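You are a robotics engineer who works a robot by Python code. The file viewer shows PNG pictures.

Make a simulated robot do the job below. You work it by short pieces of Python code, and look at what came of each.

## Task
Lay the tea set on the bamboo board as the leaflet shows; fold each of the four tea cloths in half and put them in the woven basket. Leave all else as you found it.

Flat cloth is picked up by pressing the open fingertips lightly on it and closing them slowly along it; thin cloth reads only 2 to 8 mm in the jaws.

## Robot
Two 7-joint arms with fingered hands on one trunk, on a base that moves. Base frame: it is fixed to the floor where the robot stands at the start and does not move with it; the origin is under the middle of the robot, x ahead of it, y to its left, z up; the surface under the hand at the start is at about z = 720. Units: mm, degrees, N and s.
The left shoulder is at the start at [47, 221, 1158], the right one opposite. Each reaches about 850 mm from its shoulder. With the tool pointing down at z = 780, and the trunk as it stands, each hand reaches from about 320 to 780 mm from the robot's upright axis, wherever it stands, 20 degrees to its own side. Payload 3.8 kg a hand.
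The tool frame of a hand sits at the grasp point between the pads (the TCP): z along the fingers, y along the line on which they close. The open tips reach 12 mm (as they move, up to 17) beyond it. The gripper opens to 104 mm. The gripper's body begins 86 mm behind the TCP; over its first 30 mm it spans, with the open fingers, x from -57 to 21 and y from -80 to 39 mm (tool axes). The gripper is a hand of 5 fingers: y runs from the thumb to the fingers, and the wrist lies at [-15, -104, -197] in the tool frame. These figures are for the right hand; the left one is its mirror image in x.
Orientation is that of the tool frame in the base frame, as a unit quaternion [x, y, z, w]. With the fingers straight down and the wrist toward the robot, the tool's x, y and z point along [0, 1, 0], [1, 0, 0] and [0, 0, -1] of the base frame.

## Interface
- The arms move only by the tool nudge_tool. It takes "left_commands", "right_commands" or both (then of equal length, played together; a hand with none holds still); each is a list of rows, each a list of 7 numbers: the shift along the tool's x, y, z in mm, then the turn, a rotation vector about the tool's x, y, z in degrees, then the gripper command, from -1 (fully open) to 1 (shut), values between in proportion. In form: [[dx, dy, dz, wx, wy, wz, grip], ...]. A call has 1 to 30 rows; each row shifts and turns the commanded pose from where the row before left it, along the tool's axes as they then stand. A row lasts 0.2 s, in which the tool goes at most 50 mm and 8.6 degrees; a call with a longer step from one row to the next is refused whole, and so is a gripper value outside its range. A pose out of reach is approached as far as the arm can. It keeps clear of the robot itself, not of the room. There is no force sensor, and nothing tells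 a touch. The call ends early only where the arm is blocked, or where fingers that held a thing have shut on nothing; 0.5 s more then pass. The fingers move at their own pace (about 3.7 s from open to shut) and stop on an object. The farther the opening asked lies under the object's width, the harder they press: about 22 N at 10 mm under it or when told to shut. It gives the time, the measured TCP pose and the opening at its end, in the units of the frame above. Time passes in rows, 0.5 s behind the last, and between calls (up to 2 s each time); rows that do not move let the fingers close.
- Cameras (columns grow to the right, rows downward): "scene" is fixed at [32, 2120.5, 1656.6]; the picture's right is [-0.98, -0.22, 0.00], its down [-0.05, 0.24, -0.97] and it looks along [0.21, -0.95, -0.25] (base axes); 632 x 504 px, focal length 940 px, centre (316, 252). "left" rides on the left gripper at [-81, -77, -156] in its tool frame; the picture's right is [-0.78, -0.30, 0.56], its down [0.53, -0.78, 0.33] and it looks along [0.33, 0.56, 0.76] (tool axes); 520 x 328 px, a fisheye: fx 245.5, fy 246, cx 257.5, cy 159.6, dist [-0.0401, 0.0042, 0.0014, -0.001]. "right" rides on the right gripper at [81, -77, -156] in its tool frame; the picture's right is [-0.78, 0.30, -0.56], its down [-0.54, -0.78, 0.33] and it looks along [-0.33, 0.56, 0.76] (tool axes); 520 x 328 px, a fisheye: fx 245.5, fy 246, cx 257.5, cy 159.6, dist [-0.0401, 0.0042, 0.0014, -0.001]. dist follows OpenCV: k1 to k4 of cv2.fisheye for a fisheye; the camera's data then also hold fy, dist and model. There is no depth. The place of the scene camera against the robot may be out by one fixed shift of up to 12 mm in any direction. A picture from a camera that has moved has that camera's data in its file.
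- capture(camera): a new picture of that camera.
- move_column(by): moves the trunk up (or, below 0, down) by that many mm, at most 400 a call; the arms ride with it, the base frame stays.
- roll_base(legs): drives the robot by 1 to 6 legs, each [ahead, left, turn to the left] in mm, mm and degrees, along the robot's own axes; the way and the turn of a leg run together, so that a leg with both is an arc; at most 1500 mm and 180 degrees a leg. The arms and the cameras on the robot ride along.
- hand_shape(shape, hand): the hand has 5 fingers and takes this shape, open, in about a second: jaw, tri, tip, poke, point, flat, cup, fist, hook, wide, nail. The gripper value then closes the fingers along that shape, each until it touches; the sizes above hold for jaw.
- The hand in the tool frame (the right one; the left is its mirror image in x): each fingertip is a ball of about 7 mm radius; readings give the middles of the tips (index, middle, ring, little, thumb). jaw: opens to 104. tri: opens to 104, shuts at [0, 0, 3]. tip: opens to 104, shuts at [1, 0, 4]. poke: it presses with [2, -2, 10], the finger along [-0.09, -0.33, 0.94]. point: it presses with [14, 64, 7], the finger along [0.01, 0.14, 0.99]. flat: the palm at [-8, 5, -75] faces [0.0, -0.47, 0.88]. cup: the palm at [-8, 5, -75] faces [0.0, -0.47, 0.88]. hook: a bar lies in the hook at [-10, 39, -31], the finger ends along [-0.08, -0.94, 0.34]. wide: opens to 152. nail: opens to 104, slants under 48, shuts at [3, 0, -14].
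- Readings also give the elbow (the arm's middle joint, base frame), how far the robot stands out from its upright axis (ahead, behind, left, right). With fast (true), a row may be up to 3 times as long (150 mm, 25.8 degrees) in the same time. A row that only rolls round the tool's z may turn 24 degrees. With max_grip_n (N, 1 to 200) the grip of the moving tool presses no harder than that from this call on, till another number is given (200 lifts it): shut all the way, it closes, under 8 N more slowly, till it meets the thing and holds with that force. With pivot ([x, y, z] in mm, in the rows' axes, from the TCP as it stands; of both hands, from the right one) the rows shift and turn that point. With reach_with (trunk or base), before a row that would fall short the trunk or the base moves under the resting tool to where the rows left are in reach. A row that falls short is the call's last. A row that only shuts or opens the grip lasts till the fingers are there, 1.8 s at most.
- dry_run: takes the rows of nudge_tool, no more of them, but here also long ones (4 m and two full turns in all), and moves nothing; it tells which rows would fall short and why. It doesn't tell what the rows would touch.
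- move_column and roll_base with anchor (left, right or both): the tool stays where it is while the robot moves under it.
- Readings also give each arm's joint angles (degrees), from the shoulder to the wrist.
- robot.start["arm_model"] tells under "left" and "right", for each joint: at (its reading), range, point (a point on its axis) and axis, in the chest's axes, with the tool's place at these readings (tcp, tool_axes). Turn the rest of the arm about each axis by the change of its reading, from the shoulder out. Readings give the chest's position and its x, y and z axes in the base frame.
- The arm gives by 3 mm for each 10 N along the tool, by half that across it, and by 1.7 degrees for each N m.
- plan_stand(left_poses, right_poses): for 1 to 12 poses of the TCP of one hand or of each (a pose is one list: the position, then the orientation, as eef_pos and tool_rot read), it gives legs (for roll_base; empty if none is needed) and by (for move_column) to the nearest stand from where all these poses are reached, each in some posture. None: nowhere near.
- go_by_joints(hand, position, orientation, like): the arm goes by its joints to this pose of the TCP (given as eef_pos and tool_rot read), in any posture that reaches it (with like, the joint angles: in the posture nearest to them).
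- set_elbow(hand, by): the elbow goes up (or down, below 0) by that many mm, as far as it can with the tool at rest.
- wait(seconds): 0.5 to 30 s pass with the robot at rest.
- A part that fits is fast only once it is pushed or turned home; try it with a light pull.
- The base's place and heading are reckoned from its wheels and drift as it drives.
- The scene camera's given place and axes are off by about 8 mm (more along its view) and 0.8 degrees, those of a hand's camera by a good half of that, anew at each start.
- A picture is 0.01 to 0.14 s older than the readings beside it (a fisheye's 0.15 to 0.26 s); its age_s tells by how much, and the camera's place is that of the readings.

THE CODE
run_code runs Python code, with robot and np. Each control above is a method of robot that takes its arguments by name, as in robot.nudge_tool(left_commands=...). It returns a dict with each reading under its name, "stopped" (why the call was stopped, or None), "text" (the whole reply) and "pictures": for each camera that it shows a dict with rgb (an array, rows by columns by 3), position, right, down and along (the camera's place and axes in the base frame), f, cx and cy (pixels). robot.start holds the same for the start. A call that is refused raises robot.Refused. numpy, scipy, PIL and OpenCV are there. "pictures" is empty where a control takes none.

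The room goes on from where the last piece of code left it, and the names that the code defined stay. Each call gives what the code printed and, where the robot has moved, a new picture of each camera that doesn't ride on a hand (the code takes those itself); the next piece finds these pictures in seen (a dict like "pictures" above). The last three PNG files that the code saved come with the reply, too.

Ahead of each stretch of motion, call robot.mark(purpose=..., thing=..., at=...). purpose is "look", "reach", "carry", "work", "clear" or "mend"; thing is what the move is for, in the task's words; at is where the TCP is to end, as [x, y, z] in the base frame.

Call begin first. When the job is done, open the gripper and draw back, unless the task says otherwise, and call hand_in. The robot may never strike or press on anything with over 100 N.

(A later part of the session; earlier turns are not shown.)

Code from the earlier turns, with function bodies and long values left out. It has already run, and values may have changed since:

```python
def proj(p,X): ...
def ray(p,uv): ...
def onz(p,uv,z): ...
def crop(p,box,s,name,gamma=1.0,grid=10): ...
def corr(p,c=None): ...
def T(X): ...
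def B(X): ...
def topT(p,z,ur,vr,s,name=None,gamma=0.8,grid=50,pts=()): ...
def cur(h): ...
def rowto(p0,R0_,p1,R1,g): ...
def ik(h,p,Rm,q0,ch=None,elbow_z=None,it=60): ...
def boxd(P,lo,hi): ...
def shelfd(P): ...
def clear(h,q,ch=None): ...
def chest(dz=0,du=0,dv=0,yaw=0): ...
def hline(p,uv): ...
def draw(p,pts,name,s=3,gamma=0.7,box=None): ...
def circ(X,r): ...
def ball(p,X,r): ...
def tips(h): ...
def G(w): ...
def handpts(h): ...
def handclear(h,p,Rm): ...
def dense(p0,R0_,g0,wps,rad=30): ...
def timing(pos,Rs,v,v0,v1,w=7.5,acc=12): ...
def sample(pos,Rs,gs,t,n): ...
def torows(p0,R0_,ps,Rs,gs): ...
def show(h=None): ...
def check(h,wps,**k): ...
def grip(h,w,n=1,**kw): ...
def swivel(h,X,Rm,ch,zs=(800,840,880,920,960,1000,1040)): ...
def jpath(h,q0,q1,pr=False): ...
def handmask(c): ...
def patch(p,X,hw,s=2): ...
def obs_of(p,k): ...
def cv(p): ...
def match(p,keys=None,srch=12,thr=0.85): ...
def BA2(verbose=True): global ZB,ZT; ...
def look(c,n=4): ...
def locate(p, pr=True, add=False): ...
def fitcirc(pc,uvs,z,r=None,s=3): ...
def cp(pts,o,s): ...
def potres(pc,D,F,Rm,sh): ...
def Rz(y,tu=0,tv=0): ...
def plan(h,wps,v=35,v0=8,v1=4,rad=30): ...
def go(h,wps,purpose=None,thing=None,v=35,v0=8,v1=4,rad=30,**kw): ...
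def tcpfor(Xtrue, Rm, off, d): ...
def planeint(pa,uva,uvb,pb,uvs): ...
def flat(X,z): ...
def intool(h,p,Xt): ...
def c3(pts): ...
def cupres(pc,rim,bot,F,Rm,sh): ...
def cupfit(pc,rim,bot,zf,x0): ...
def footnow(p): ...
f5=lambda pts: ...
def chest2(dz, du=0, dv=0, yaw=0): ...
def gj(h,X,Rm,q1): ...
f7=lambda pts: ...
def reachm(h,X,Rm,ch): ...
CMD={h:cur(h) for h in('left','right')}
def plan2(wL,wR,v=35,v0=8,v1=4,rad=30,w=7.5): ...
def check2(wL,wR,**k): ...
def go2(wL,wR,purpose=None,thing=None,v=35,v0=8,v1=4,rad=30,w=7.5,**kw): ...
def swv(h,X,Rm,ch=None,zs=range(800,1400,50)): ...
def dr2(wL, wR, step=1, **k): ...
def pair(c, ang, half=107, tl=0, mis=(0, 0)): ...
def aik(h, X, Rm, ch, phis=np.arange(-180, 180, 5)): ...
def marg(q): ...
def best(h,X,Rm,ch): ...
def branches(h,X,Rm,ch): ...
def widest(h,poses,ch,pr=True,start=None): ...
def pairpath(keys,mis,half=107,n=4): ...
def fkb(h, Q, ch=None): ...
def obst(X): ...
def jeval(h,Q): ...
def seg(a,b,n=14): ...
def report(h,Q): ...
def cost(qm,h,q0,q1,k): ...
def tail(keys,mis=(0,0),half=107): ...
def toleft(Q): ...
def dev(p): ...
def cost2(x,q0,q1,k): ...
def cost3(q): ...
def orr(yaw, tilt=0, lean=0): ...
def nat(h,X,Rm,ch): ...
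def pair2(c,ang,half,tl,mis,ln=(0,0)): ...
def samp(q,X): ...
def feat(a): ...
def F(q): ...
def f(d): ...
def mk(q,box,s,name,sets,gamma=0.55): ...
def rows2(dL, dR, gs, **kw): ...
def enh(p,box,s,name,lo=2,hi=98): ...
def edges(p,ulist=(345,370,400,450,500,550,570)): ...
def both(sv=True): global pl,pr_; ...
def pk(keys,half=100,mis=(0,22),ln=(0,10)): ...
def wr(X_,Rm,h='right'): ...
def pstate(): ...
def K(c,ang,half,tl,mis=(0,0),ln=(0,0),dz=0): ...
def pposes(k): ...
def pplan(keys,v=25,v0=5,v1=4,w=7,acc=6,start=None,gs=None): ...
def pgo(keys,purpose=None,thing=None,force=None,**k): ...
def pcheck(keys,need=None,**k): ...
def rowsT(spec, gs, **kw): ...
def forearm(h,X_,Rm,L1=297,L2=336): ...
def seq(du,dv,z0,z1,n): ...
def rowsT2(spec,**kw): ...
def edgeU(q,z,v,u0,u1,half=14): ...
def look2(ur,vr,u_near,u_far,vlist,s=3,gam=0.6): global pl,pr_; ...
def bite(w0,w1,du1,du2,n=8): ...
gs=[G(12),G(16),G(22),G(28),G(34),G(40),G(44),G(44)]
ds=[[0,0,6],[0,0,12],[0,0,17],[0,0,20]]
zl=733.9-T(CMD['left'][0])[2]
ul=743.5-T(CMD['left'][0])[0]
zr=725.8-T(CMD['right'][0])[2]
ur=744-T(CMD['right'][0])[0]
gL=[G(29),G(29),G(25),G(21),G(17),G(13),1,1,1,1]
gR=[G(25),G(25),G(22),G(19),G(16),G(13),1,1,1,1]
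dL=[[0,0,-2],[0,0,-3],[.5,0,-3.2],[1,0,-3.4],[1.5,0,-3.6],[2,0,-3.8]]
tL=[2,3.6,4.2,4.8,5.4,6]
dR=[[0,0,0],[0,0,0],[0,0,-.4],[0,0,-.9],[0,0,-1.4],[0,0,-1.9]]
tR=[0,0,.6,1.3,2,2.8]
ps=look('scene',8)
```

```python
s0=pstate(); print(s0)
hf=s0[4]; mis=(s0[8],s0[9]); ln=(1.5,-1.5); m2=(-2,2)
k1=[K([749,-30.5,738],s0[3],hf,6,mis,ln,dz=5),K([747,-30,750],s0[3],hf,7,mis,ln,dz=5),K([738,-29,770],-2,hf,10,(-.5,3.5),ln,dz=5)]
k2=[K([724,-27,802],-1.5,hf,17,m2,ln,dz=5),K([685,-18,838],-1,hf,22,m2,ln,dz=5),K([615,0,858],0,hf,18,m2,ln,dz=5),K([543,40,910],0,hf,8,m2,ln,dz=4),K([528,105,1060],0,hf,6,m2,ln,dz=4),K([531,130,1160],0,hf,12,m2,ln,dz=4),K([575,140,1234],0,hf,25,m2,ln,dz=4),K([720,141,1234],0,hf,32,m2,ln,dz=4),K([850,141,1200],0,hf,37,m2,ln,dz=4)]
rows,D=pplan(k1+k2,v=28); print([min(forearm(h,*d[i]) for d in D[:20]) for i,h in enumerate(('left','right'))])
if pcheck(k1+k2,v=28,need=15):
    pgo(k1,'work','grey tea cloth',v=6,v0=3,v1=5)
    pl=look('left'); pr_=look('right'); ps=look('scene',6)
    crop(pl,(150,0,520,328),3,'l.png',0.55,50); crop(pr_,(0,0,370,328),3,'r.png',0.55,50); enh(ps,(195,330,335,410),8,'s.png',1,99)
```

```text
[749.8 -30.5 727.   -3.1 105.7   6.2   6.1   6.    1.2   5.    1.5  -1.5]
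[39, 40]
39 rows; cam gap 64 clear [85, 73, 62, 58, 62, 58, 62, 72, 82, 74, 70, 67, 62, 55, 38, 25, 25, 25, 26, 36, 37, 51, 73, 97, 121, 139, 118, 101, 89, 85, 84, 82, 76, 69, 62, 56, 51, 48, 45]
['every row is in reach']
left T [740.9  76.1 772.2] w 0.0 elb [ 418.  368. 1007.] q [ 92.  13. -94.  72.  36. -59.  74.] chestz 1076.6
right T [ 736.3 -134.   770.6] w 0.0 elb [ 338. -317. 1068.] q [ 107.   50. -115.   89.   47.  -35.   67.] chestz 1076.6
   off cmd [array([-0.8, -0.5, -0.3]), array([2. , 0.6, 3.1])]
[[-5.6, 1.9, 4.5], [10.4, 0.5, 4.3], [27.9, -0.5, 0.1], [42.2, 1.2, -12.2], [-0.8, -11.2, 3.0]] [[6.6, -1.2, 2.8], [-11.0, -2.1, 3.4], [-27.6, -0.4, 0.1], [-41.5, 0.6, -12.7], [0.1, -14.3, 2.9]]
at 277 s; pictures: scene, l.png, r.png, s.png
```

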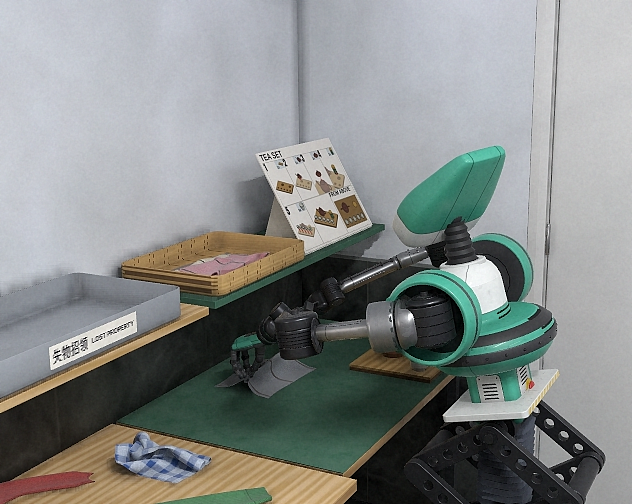

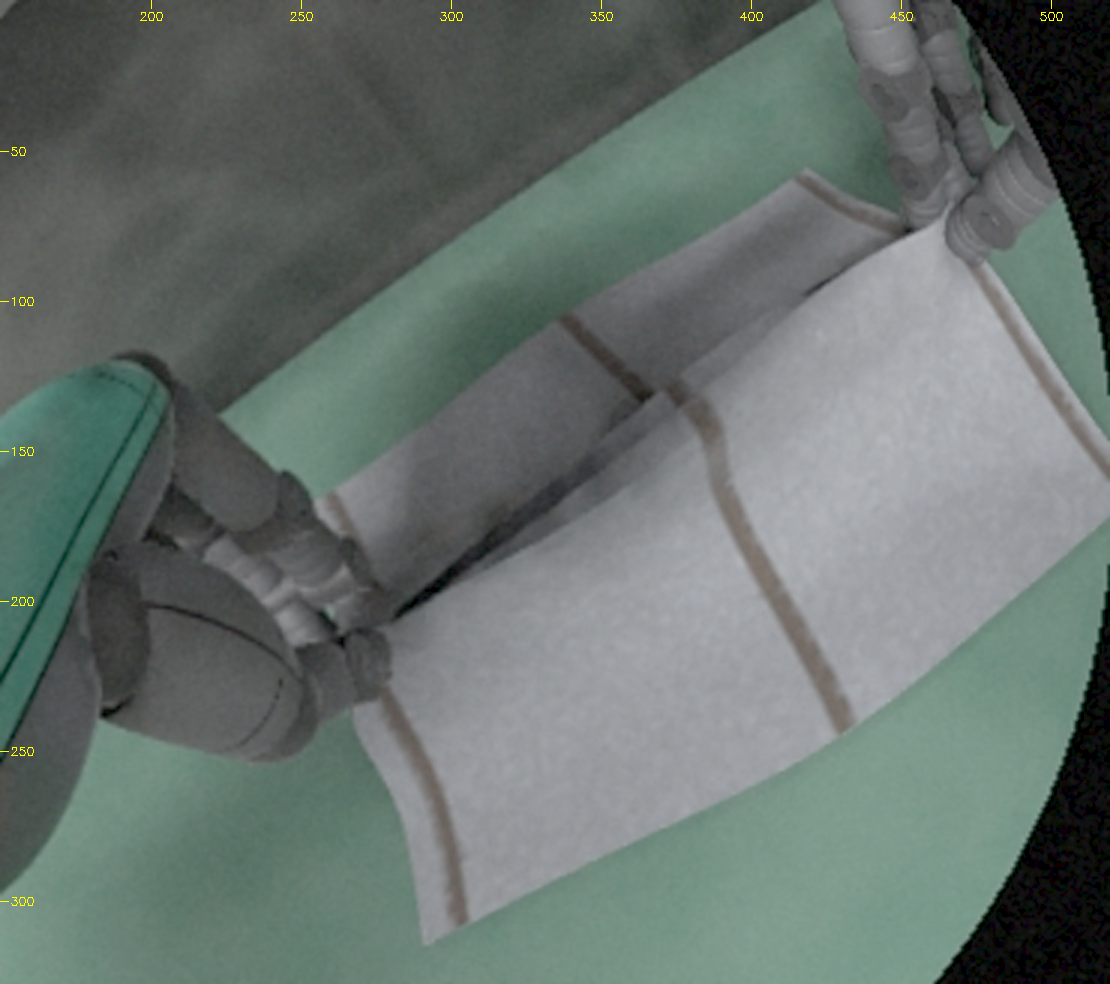

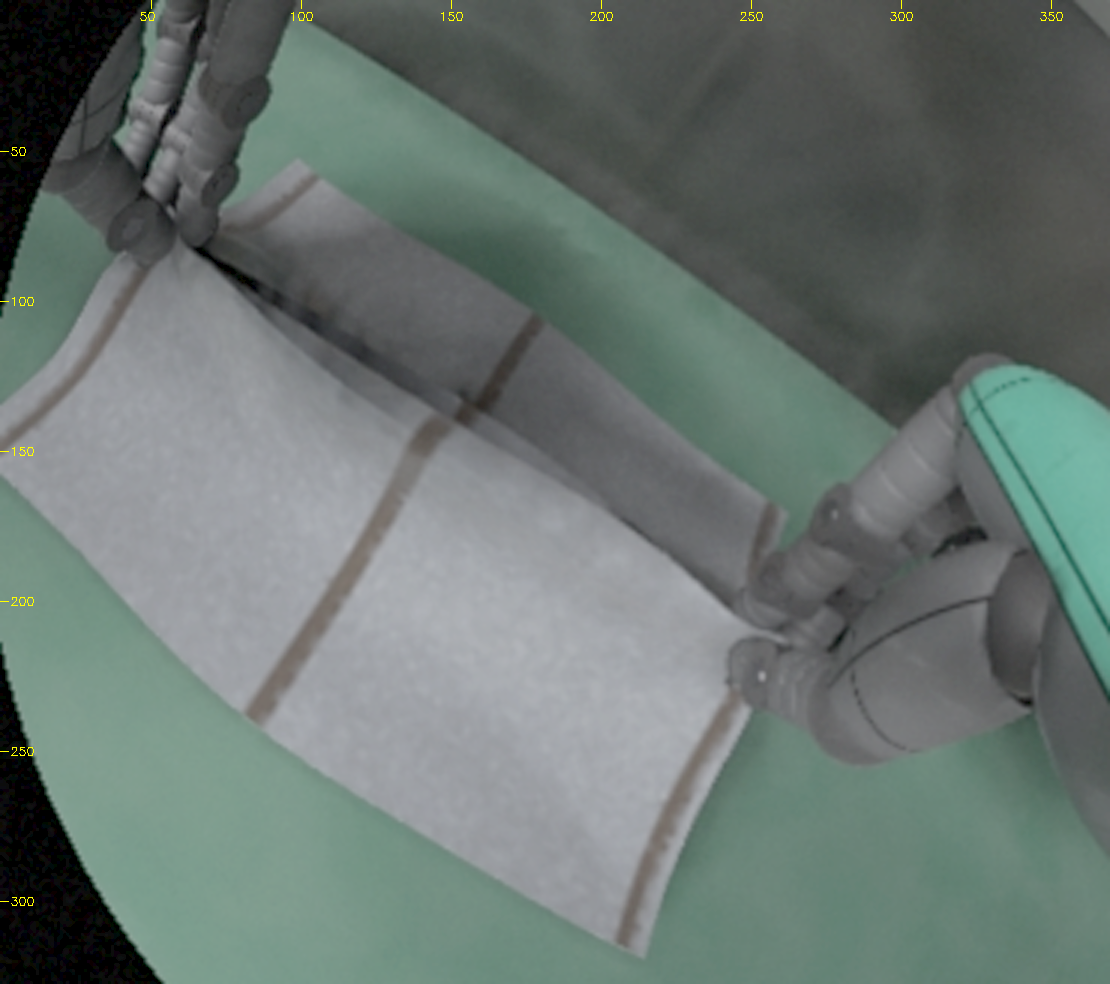

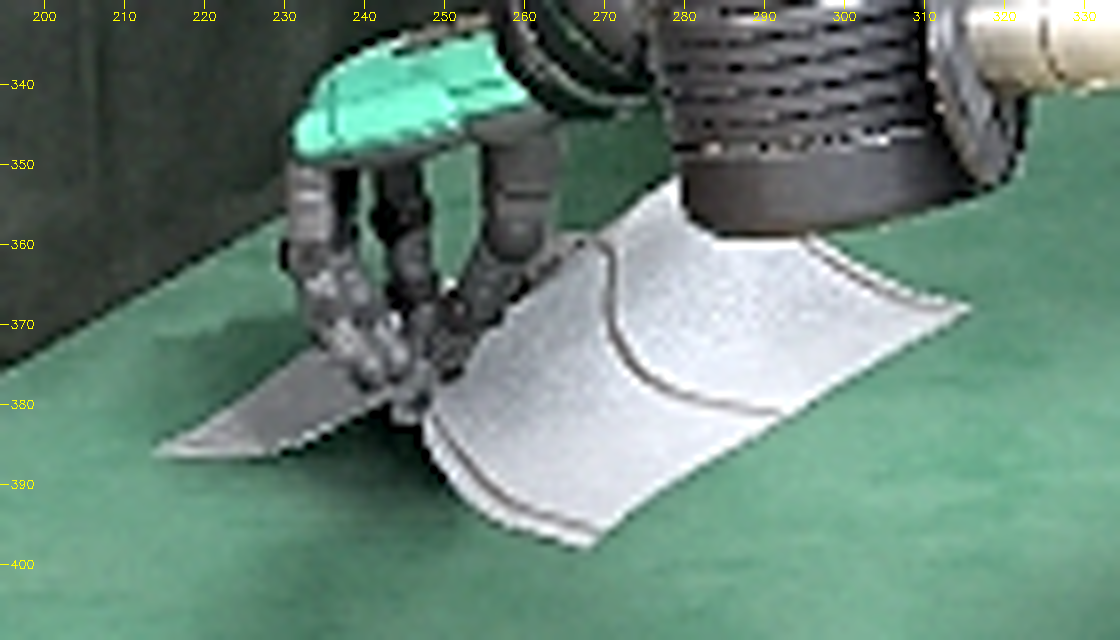

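```python
k2=[K([724,-27,802],-1.5,hf,17,m2,ln,dz=4),K([685,-18,840],-1,hf,22,m2,ln,dz=4),K([615,0,860],0,hf,18,m2,ln,dz=4),K([543,40,912],0,hf,8,m2,ln,dz=4),K([528,105,1060],0,hf,6,m2,ln,dz=4),K([531,130,1160],0,hf,12,m2,ln,dz=4),K([575,140,1236],0,hf,25,m2,ln,dz=4),K([720,141,1236],0,hf,31,m2,ln,dz=4),K([845,141,1205],0,hf,35,m2,ln,dz=4)]
if pcheck(k2,v=26,acc=4,need=15):
    pgo(k2,'carry','grey tea cloth',v=26,acc=4)
    pl=look('left'); pr_=look('right'); ps=look('scene',6)
    crop(pl,(150,0,520,328),3,'l.png',0.8,50); crop(pr_,(0,0,370,328),3,'r.png',0.8,50); crop(ps,(110,170,310,310),6,'s.png',0.8)
```

```text
41 rows; cam gap 64 clear [59, 59, 60, 61, 57, 59, 69, 81, 75, 70, 67, 64, 57, 48, 32, 24, 26, 25, 26, 36, 37, 48, 68, 91, 114, 135, 130, 112, 98, 90, 87, 86, 84, 80, 75, 70, 65, 60, 57, 54, 52]
['every row is in reach']
left T [ 846.5  247.1 1204.2] w 0.0 elb [ 400.  424. 1150.] q [118.  24. -70.  58.  50. -57.  37.] chestz 1078.1
right T [ 845.    37.2 1205.9] w 0.0 elb [ 392. -165. 1192.] q [129.  17. -91.  54.  60. -51.  47.] chestz 1078.1
   off cmd [array([ 1.5,  0.4, -2.8]), array([0. , 1.8, 2.9])]
[[-5.9, 1.2, 4.1], [10.9, 0.6, 3.1], [27.9, -0.5, 0.1], [42.2, 1.2, -12.2], [-0.8, -11.2, 3.0]] [[6.6, -1.2, 2.8], [-11.0, -2.1, 3.4], [-27.6, -0.4, 0.1], [-41.5, 0.6, -12.7], [0.1, -14.3, 2.9]]
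at 287 s; pictures: scene, l.png, r.png, s.png
```

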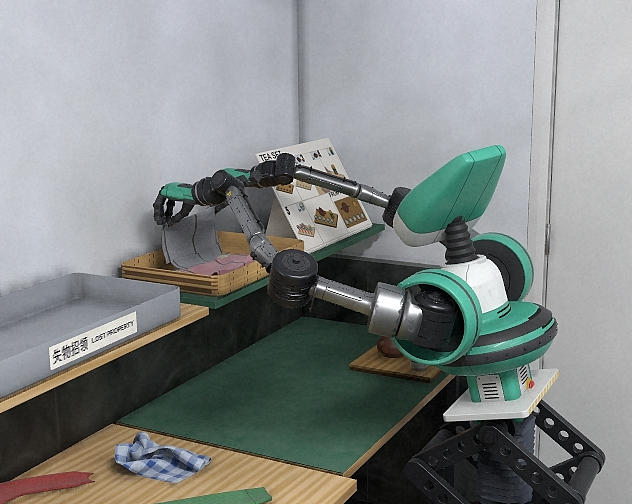

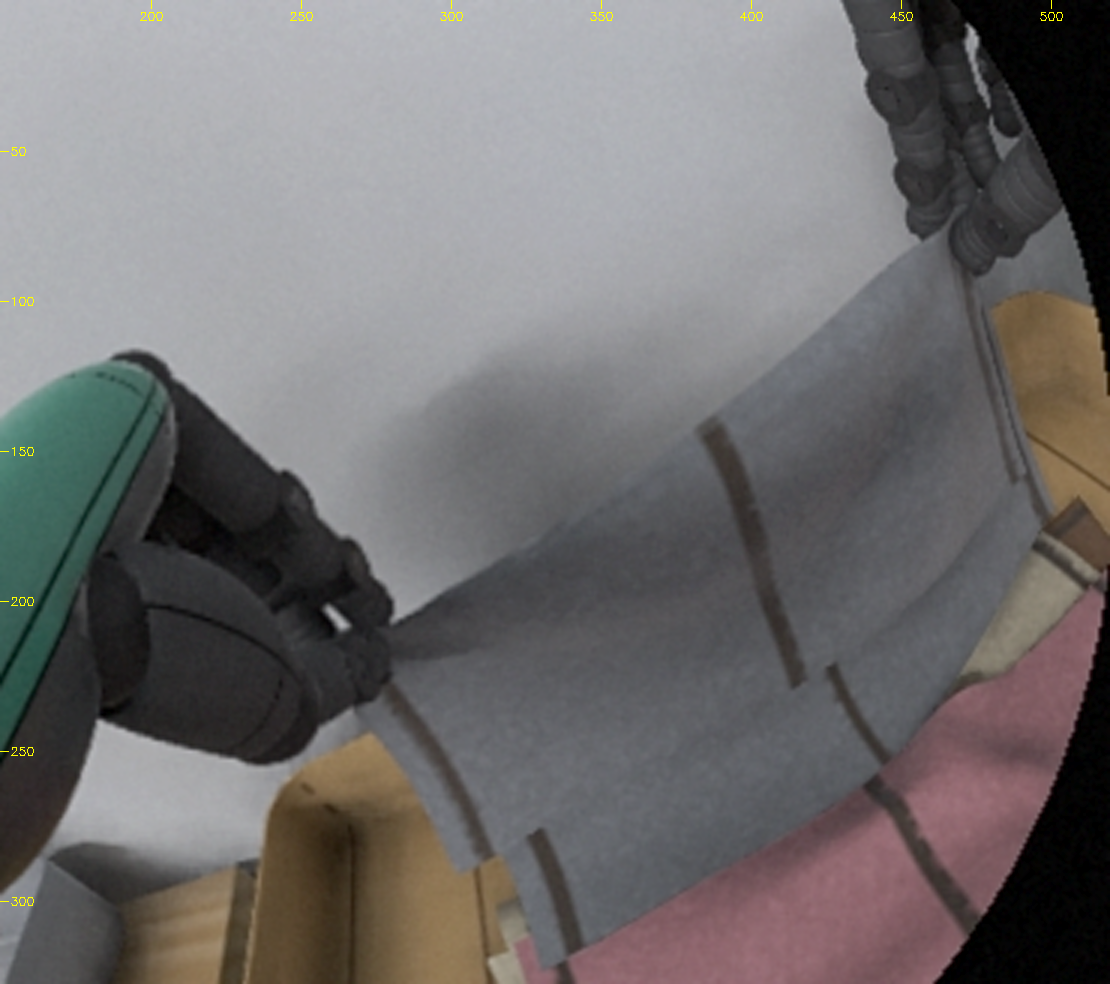

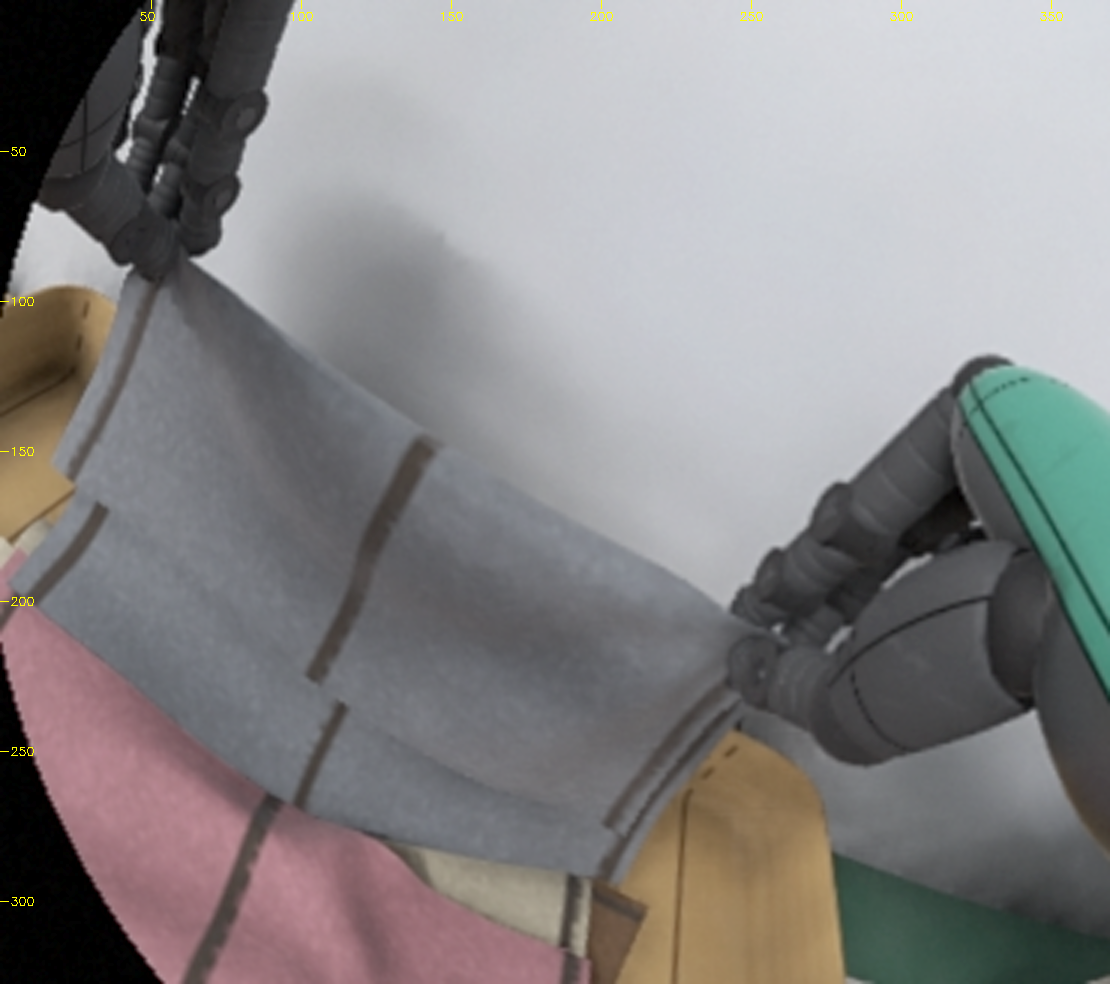

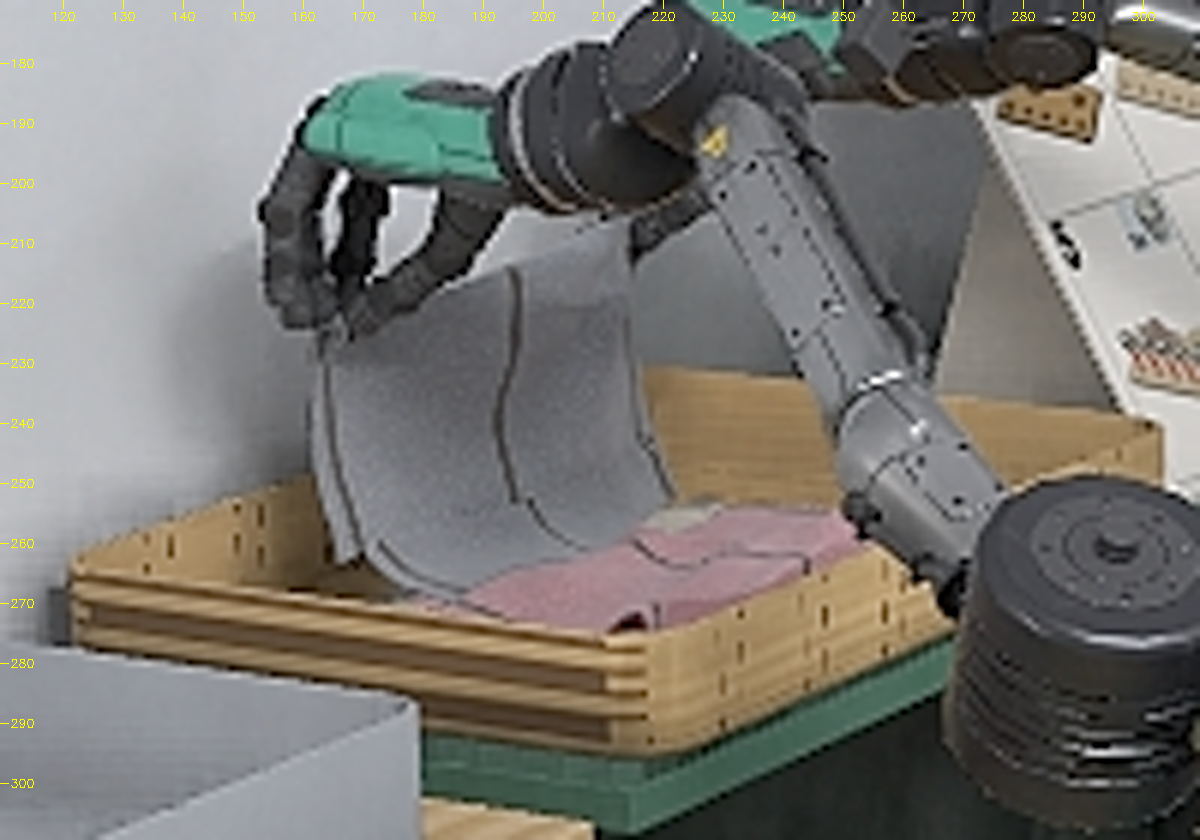

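```python
k6=[K([841,141,1228],0,hf,36,m2,ln,dz=4),K([826,141,1256],0,hf,34,m2,ln,dz=4),K([790,141,1270],0,hf,28,m2,ln,dz=4),K([735,141,1266],0,hf,20,m2,ln,dz=4)]
if pcheck(k6,v=14,acc=3,need=15):
    pgo(k6,'mend','grey tea cloth',v=14,acc=3)
    pl=look('left'); pr_=look('right'); ps=look('scene',6)
    crop(pl,(150,0,520,328),3,'l.png',0.8,50); crop(pr_,(0,0,370,328),3,'r.png',0.8,50); crop(ps,(130,160,310,310),6,'s.png',0.8)
```

```text
14 rows; cam gap 67 clear [58, 67, 78, 91, 103, 112, 119, 123, 125, 126, 127, 127, 127, 127]
['every row is in reach']
left T [ 736.4  248.2 1266.3] w 0.0 elb [ 378.  429. 1200.] q [129.  25. -66.  62.  64. -83.  32.] chestz 1077.4
right T [ 733.6   36.5 1266.6] w 0.0 elb [ 360. -174. 1240.] q [140.  18. -86.  58.  77. -76.  40.] chestz 1077.4
   off cmd [array([ 1.4,  1.5, -1.7]), array([-1.4,  1.2,  2.6])]
[[-5.6, 1.6, 3.9], [11.5, 0.5, 3.7], [27.9, -0.5, 0.1], [42.2, 1.2, -12.2], [-0.8, -11.2, 3.0]] [[6.6, -1.2, 2.8], [-11.0, -2.1, 3.4], [-27.6, -0.4, 0.1], [-41.5, 0.6, -12.7], [0.1, -14.3, 2.9]]
at 291 s; pictures: scene, l.png, r.png, s.png
```

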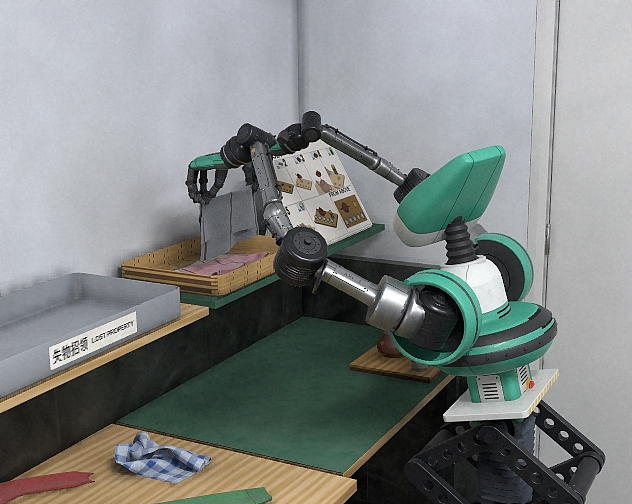

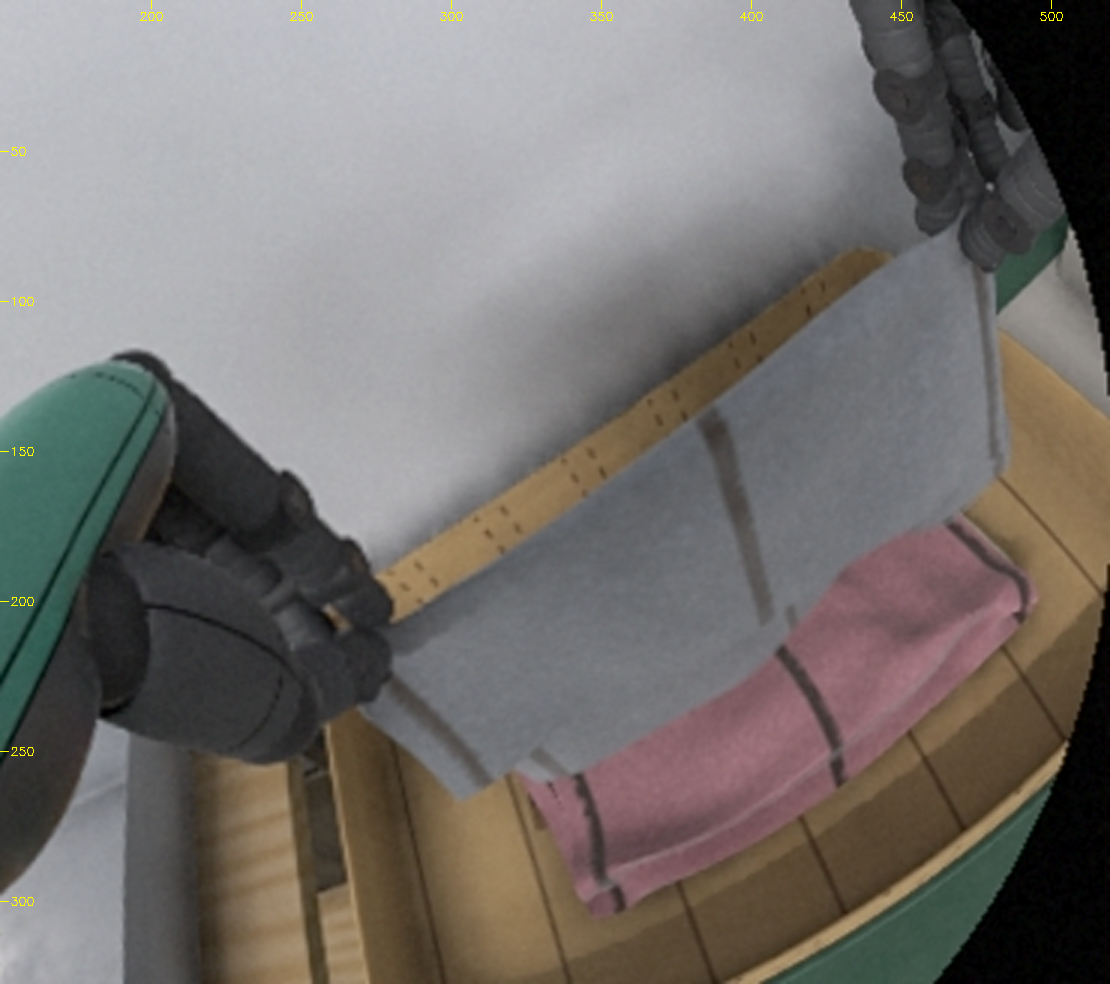

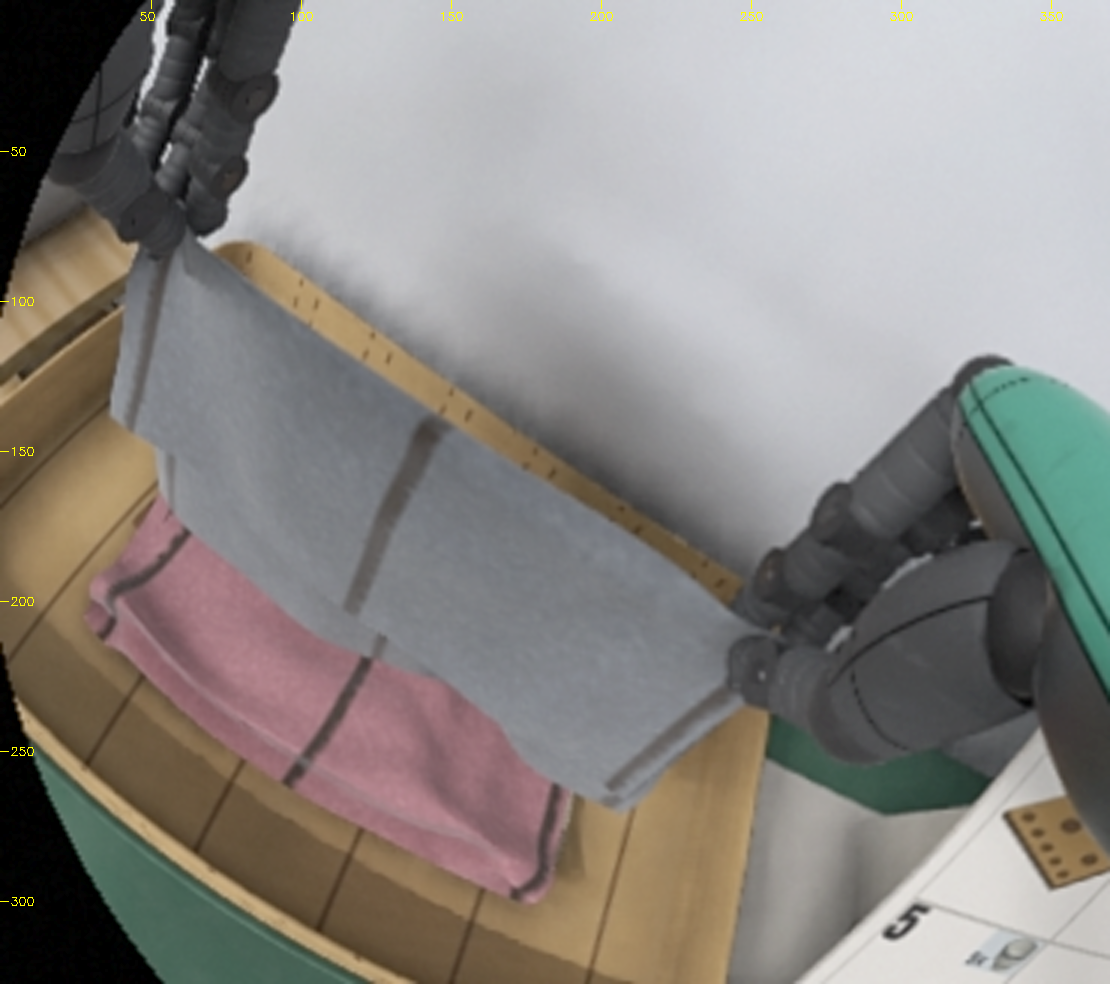

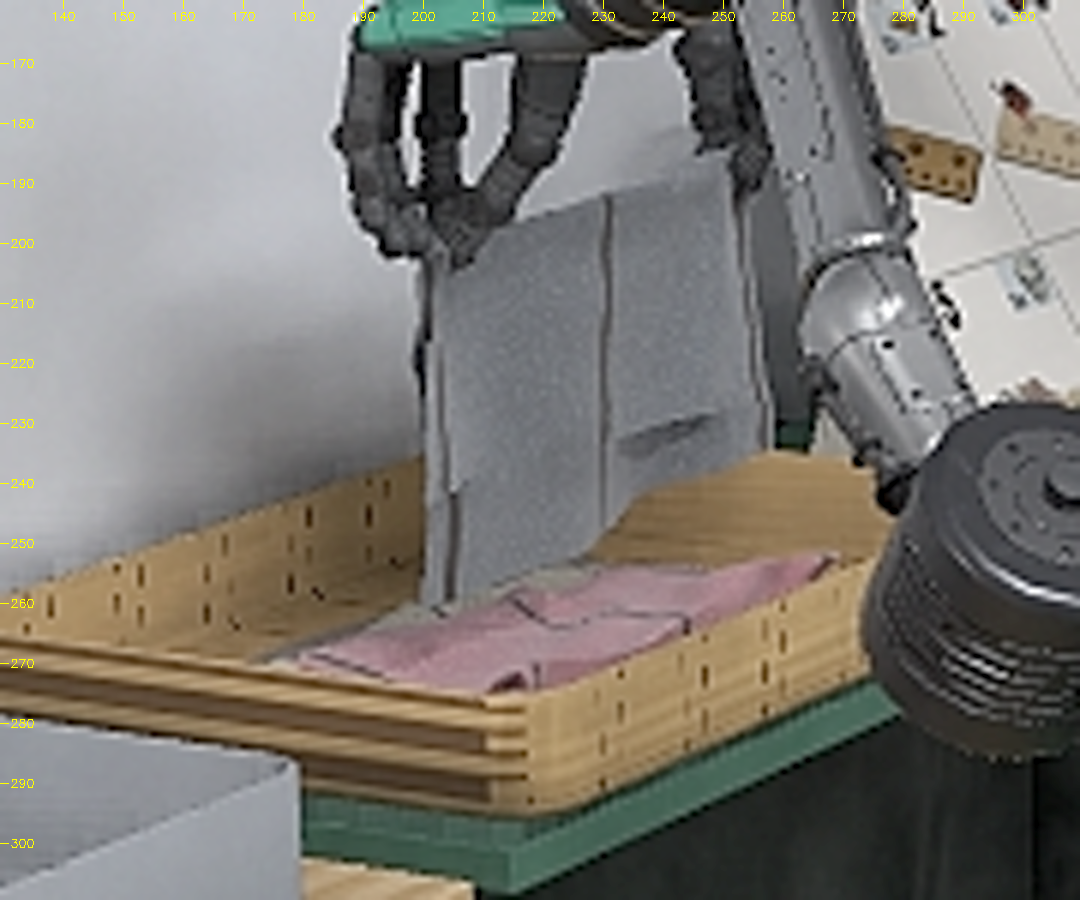

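```python
ps=look('scene',12); enh(ps,(190,175,270,275),11,'s.png',5,80)
S_=cv(ps)
def onv(p,uv,v):
    d=T(ray(p,uv)); o=T(p['position']); return o+d*(v-o[1])/d[1]
print('tips',[proj(S_,t).round(1).tolist() for h in CMD for t in tips(h)[[0,4]]],[T(t).round(1).tolist() for h in CMD for t in tips(h)[[0,4]]])
for n,uv,v in(('near L',(203,241),262),('far L',(204,260),250),('near M',(230,232),142),('far M',(230,248),136),('near R',(255,224),20),('far R',(257,235),16),('pink stripe far',(215,259),140),('pink stripe mid',(224,264),137),('pink stripe fold',(244,262),140)):
    print(n,onv(S_,uv,v))
```

```text
tips [[204.3, 197.2], [207.4, 199.4], [250.5, 184.4], [256.0, 186.2]] [[738.9, 242.3, 1263.3], [726.8, 247.6, 1259.7], [733.2, 43.2, 1263.7], [721.2, 36.3, 1259.0]]
near L [ 734.2  262.  1161.1]
far L [ 742.  250. 1111.]
near M [ 735.6  142.  1159. ]
far M [ 741.2  136.  1116.2]
near R [ 737.3   20.  1155.8]
far R [ 734.6   16.  1125.9]
pink stripe far [ 785.  140. 1084.]
pink stripe mid [ 760.3  137.  1072.9]
pink stripe fold [ 698.5  140.  1085.4]
at 291 s; pictures: s.png
```

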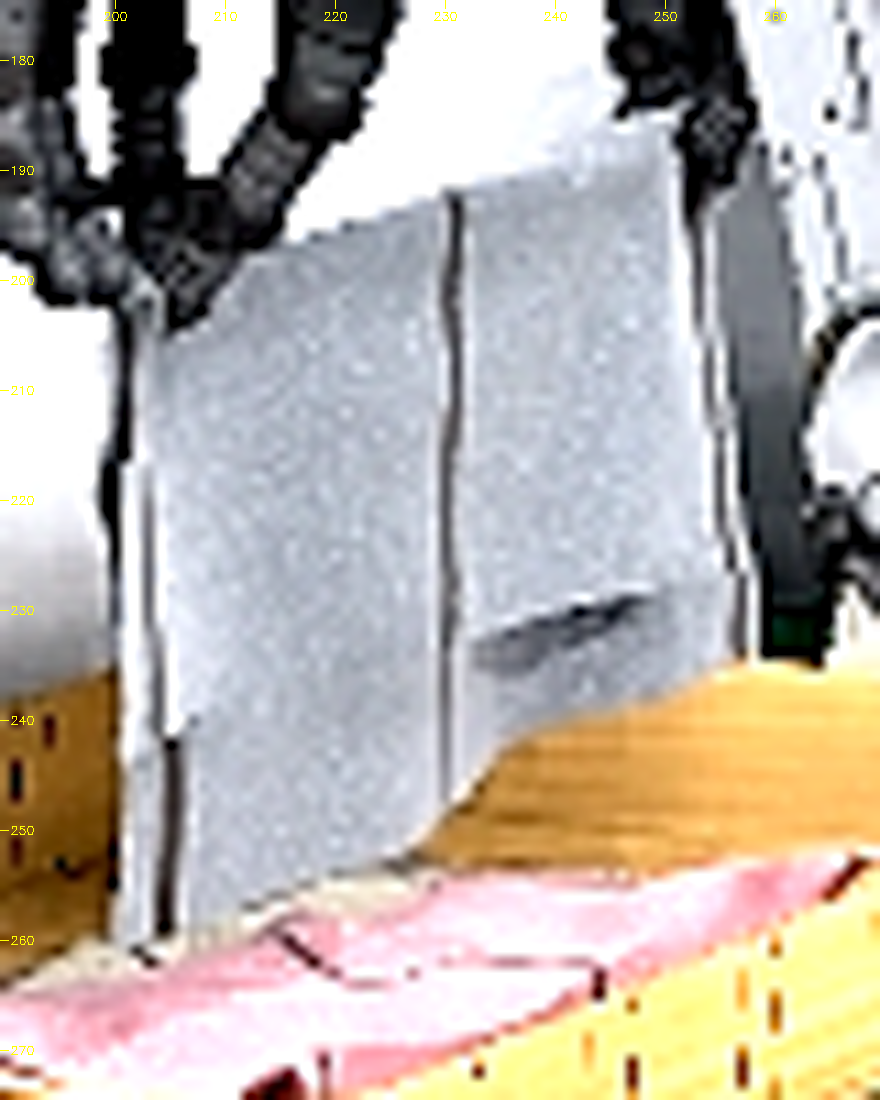

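```python
k7=[K([731,141,1244],0,hf,19,m2,ln,dz=5),K([738,141,1224],0,hf,18,m2,ln,dz=6),K([753,141,1206],0,hf,18,m2,ln,dz=4),K([762,141,1197],0,hf,18,m2,ln,dz=2),K([750,141,1194],0,hf,18,m2,ln,dz=0),K([738,141,1194],0,hf,18,m2,ln,dz=0)]
if pcheck(k7,v=8,acc=3,need=15):
    pgo(k7,'work','grey tea cloth',v=8,v0=4,v1=3,acc=3)
    pl=look('left'); pr_=look('right'); ps=look('scene',12)
    crop(pl,(200,80,520,328),3,'l.png',0.8,50); crop(pr_,(0,60,320,328),3,'r.png',0.8,50); enh(ps,(175,200,275,285),11,'s.png',3,90)
```

```text
15 rows; cam gap 66 clear [121, 114, 107, 100, 93, 86, 80, 75, 70, 65, 61, 59, 59, 59, 59]
['every row is in reach']
left T [ 739.6  248.4 1191.8] w 0.0 elb [ 381.  460. 1163.] q [122.  31. -69.  74.  63. -81.  39.] chestz 1077.8
right T [ 737.6   37.2 1197. ] w 0.0 elb [ 368. -202. 1215.] q [135.  24. -88.  70.  74. -73.  47.] chestz 1077.8
   off cmd [array([ 1.6,  1.8, -2.2]), array([-0.4,  1.8,  3. ])]
[[-5.6, 1.6, 3.9], [11.5, 0.5, 3.7], [27.9, -0.5, 0.1], [42.2, 1.2, -12.2], [-0.8, -11.2, 3.0]] [[6.6, -1.2, 2.8], [-11.0, -2.1, 3.4], [-27.6, -0.4, 0.1], [-41.5, 0.6, -12.7], [0.1, -14.3, 2.9]]
at 295 s; pictures: scene, l.png, r.png, s.png
```

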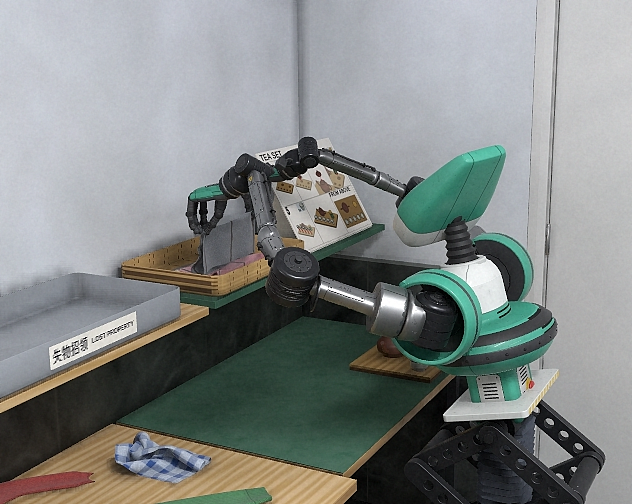

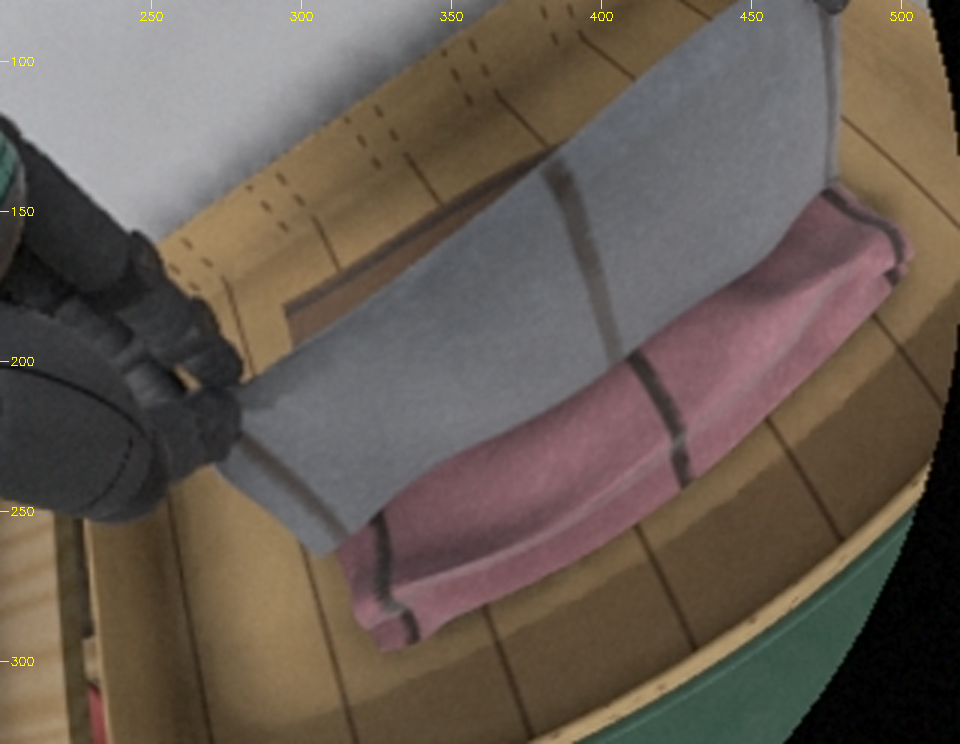

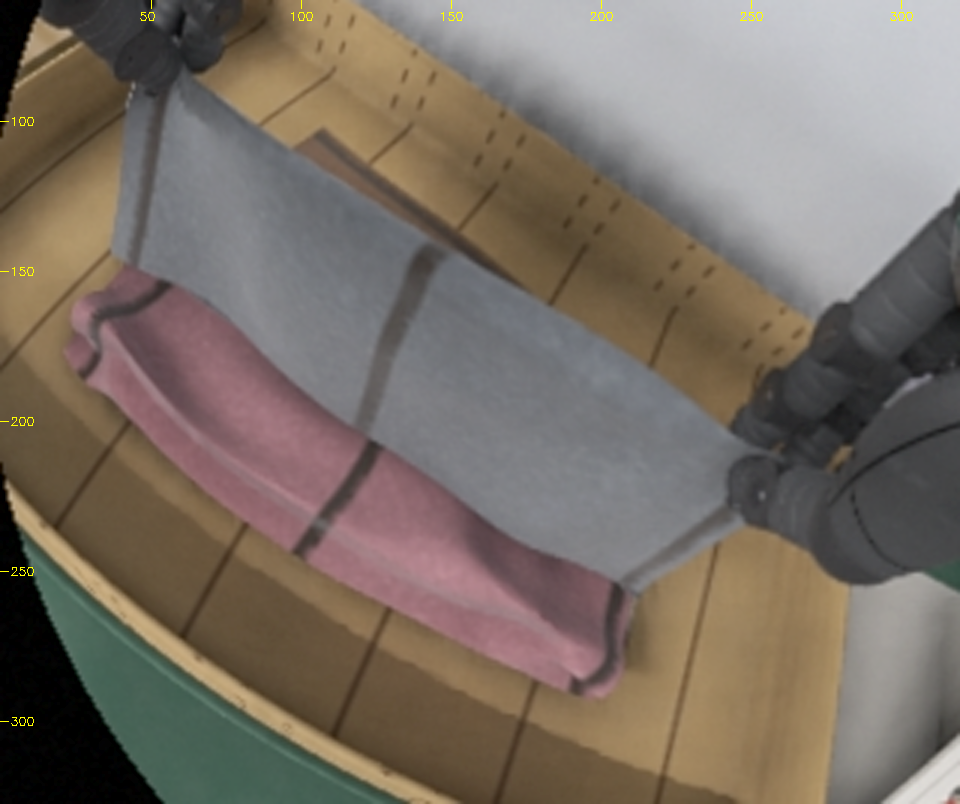

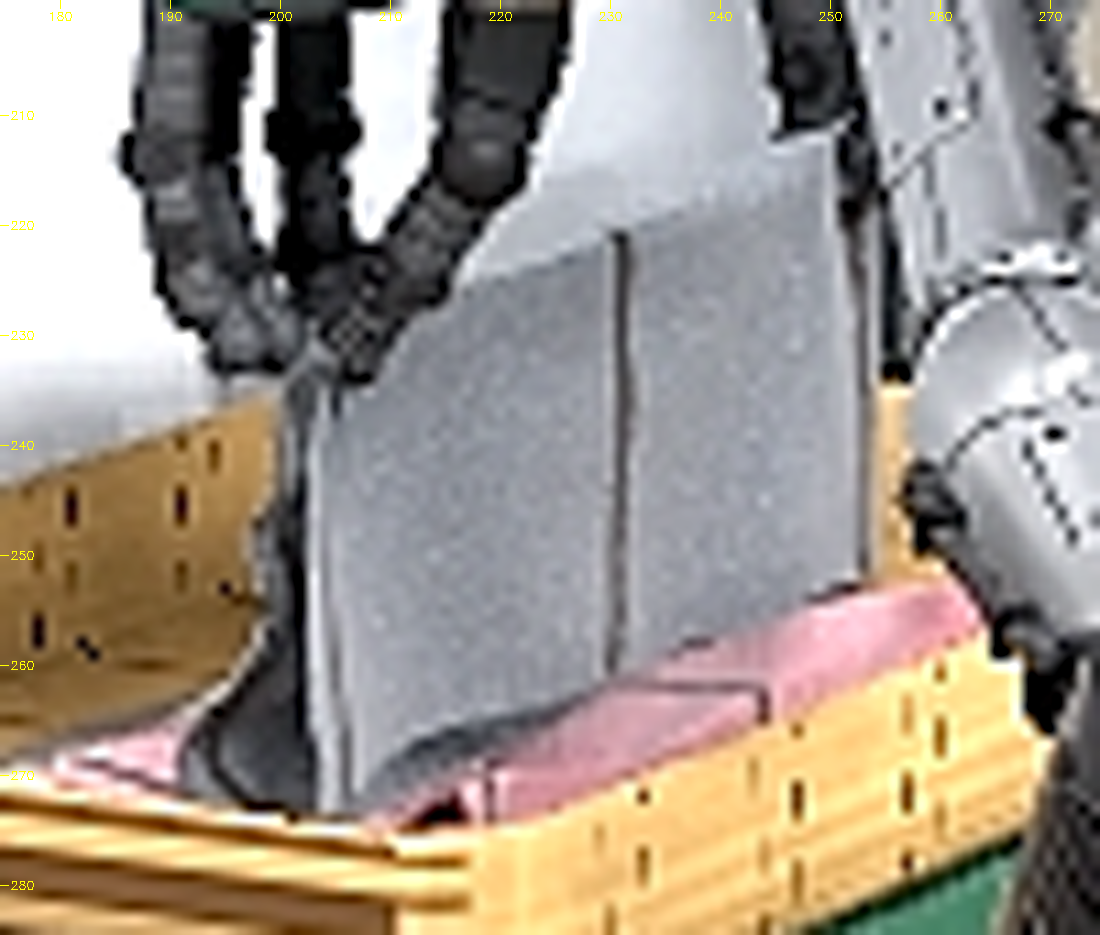

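```python
S_=cv(ps)
for uv in((210,272.3),(215,268.6),(222,265.7),(228,263)):
    print(uv,[T(onz(S_,uv,z)).round().tolist() for z in(1074,1080)])
for n,uv,v in(('near L',(205,274),264),('near M',(230.3,261),142),('near R',(253,252),20),('bow',(191,268),256)): print(n,onv(S_,uv,v))
L_,R_=corr(pl),corr(pr_)
topT(L_,1080,(660,800),(-10,300),3.4,'l.png',0.8,grid=20); topT(R_,1080,(660,800),(-10,300),3.4,'r.png',0.8,grid=20)
```

```text
(210, 272.3) [[744.0, 224.0, 1074.0], [731.0, 243.0, 1080.0]]
(215, 268.6) [[753.0, 189.0, 1074.0], [740.0, 208.0, 1080.0]]
(222, 265.7) [[753.0, 157.0, 1074.0], [740.0, 177.0, 1080.0]]
(228, 263) [[754.0, 128.0, 1074.0], [741.0, 147.0, 1080.0]]
near L [ 731.   264.  1080.7]
near M [ 737.7  142.  1084.3]
near R [ 745.9   20.  1079.9]
bow [ 776.9  256.  1088.7]
at 295 s; pictures: l.png, r.png
```

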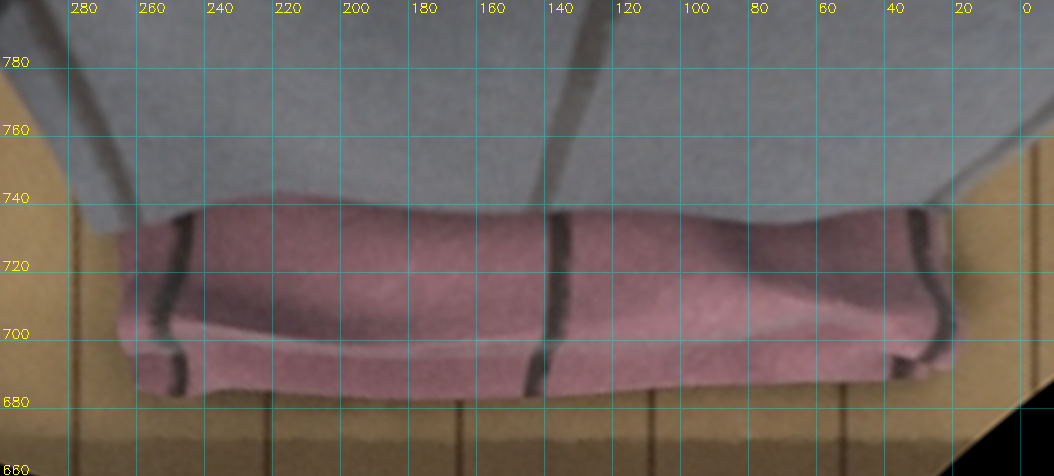

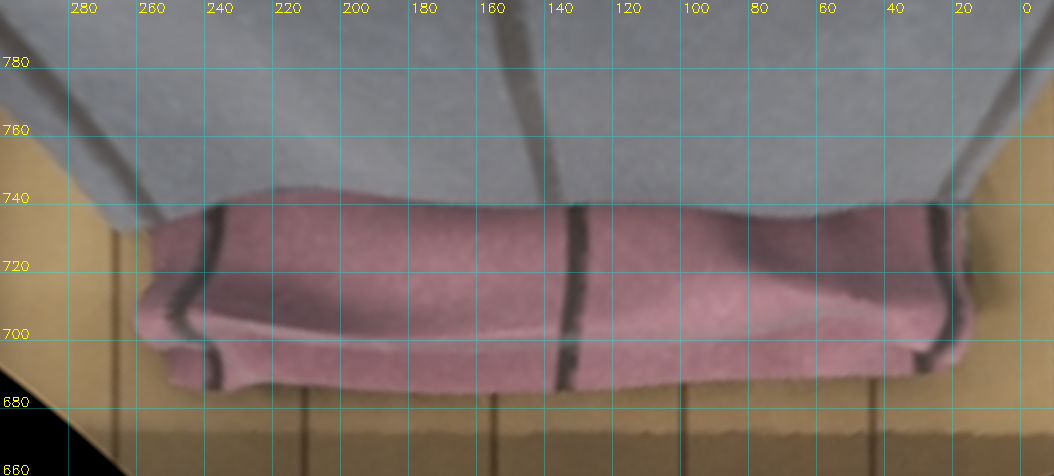

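```python
k8=[K([746,141,1187],0,hf,18,m2,ln,dz=2),K([762,141,1174],0,hf,18,m2,ln,dz=4),K([791,141,1148],0,hf,19,m2,ln,dz=5),K([820,141,1122],0,hf,20,m2,ln,dz=5),K([841,141,1106],0,hf,21,m2,ln,dz=5),K([848,141,1103],0,hf,21,m2,ln,dz=5)]
if pcheck(k8,v=11,acc=3):
    pgo(k8,'carry','grey tea cloth',v=11,v0=4,v1=3,acc=3)
    pl=look('left'); pr_=look('right'); ps=look('scene',12)
    topT(corr(pl),1078,(660,930),(-30,330),3,'l.png',0.8); topT(corr(pr_),1078,(660,930),(-30,330),3,'r.png',0.8); crop(ps,(140,220,280,300),8,'s.png',0.8)
```

```text
15 rows; cam gap 66 clear [54, 47, 40, 33, 25, 18, 10, 2, -5, -9, -9, -9, -9, -9, -9]
['every row is in reach']
left T [ 849.3  246.6 1103.5] w 0.0 elb [ 409.  412. 1126.] q [114.  21. -72.  53.  57. -61.  32.] chestz 1077.5
right T [ 848.2   36.8 1103.6] w 0.0 elb [ 406. -152. 1163.] q [123.  14. -92.  49.  69. -55.  41.] chestz 1077.5
   off cmd [array([ 1.3, -0.1, -2. ]), array([0.2, 1.4, 3.1])]
[[-5.6, 1.6, 3.9], [11.0, -0.4, 3.2], [27.9, -0.5, 0.1], [42.2, 1.2, -12.2], [-0.8, -11.2, 3.0]] [[6.6, -1.2, 2.8], [-11.0, -2.1, 3.4], [-27.6, -0.4, 0.1], [-41.5, 0.6, -12.7], [0.1, -14.3, 2.9]]
at 298 s; pictures: scene, l.png, r.png, s.png
```

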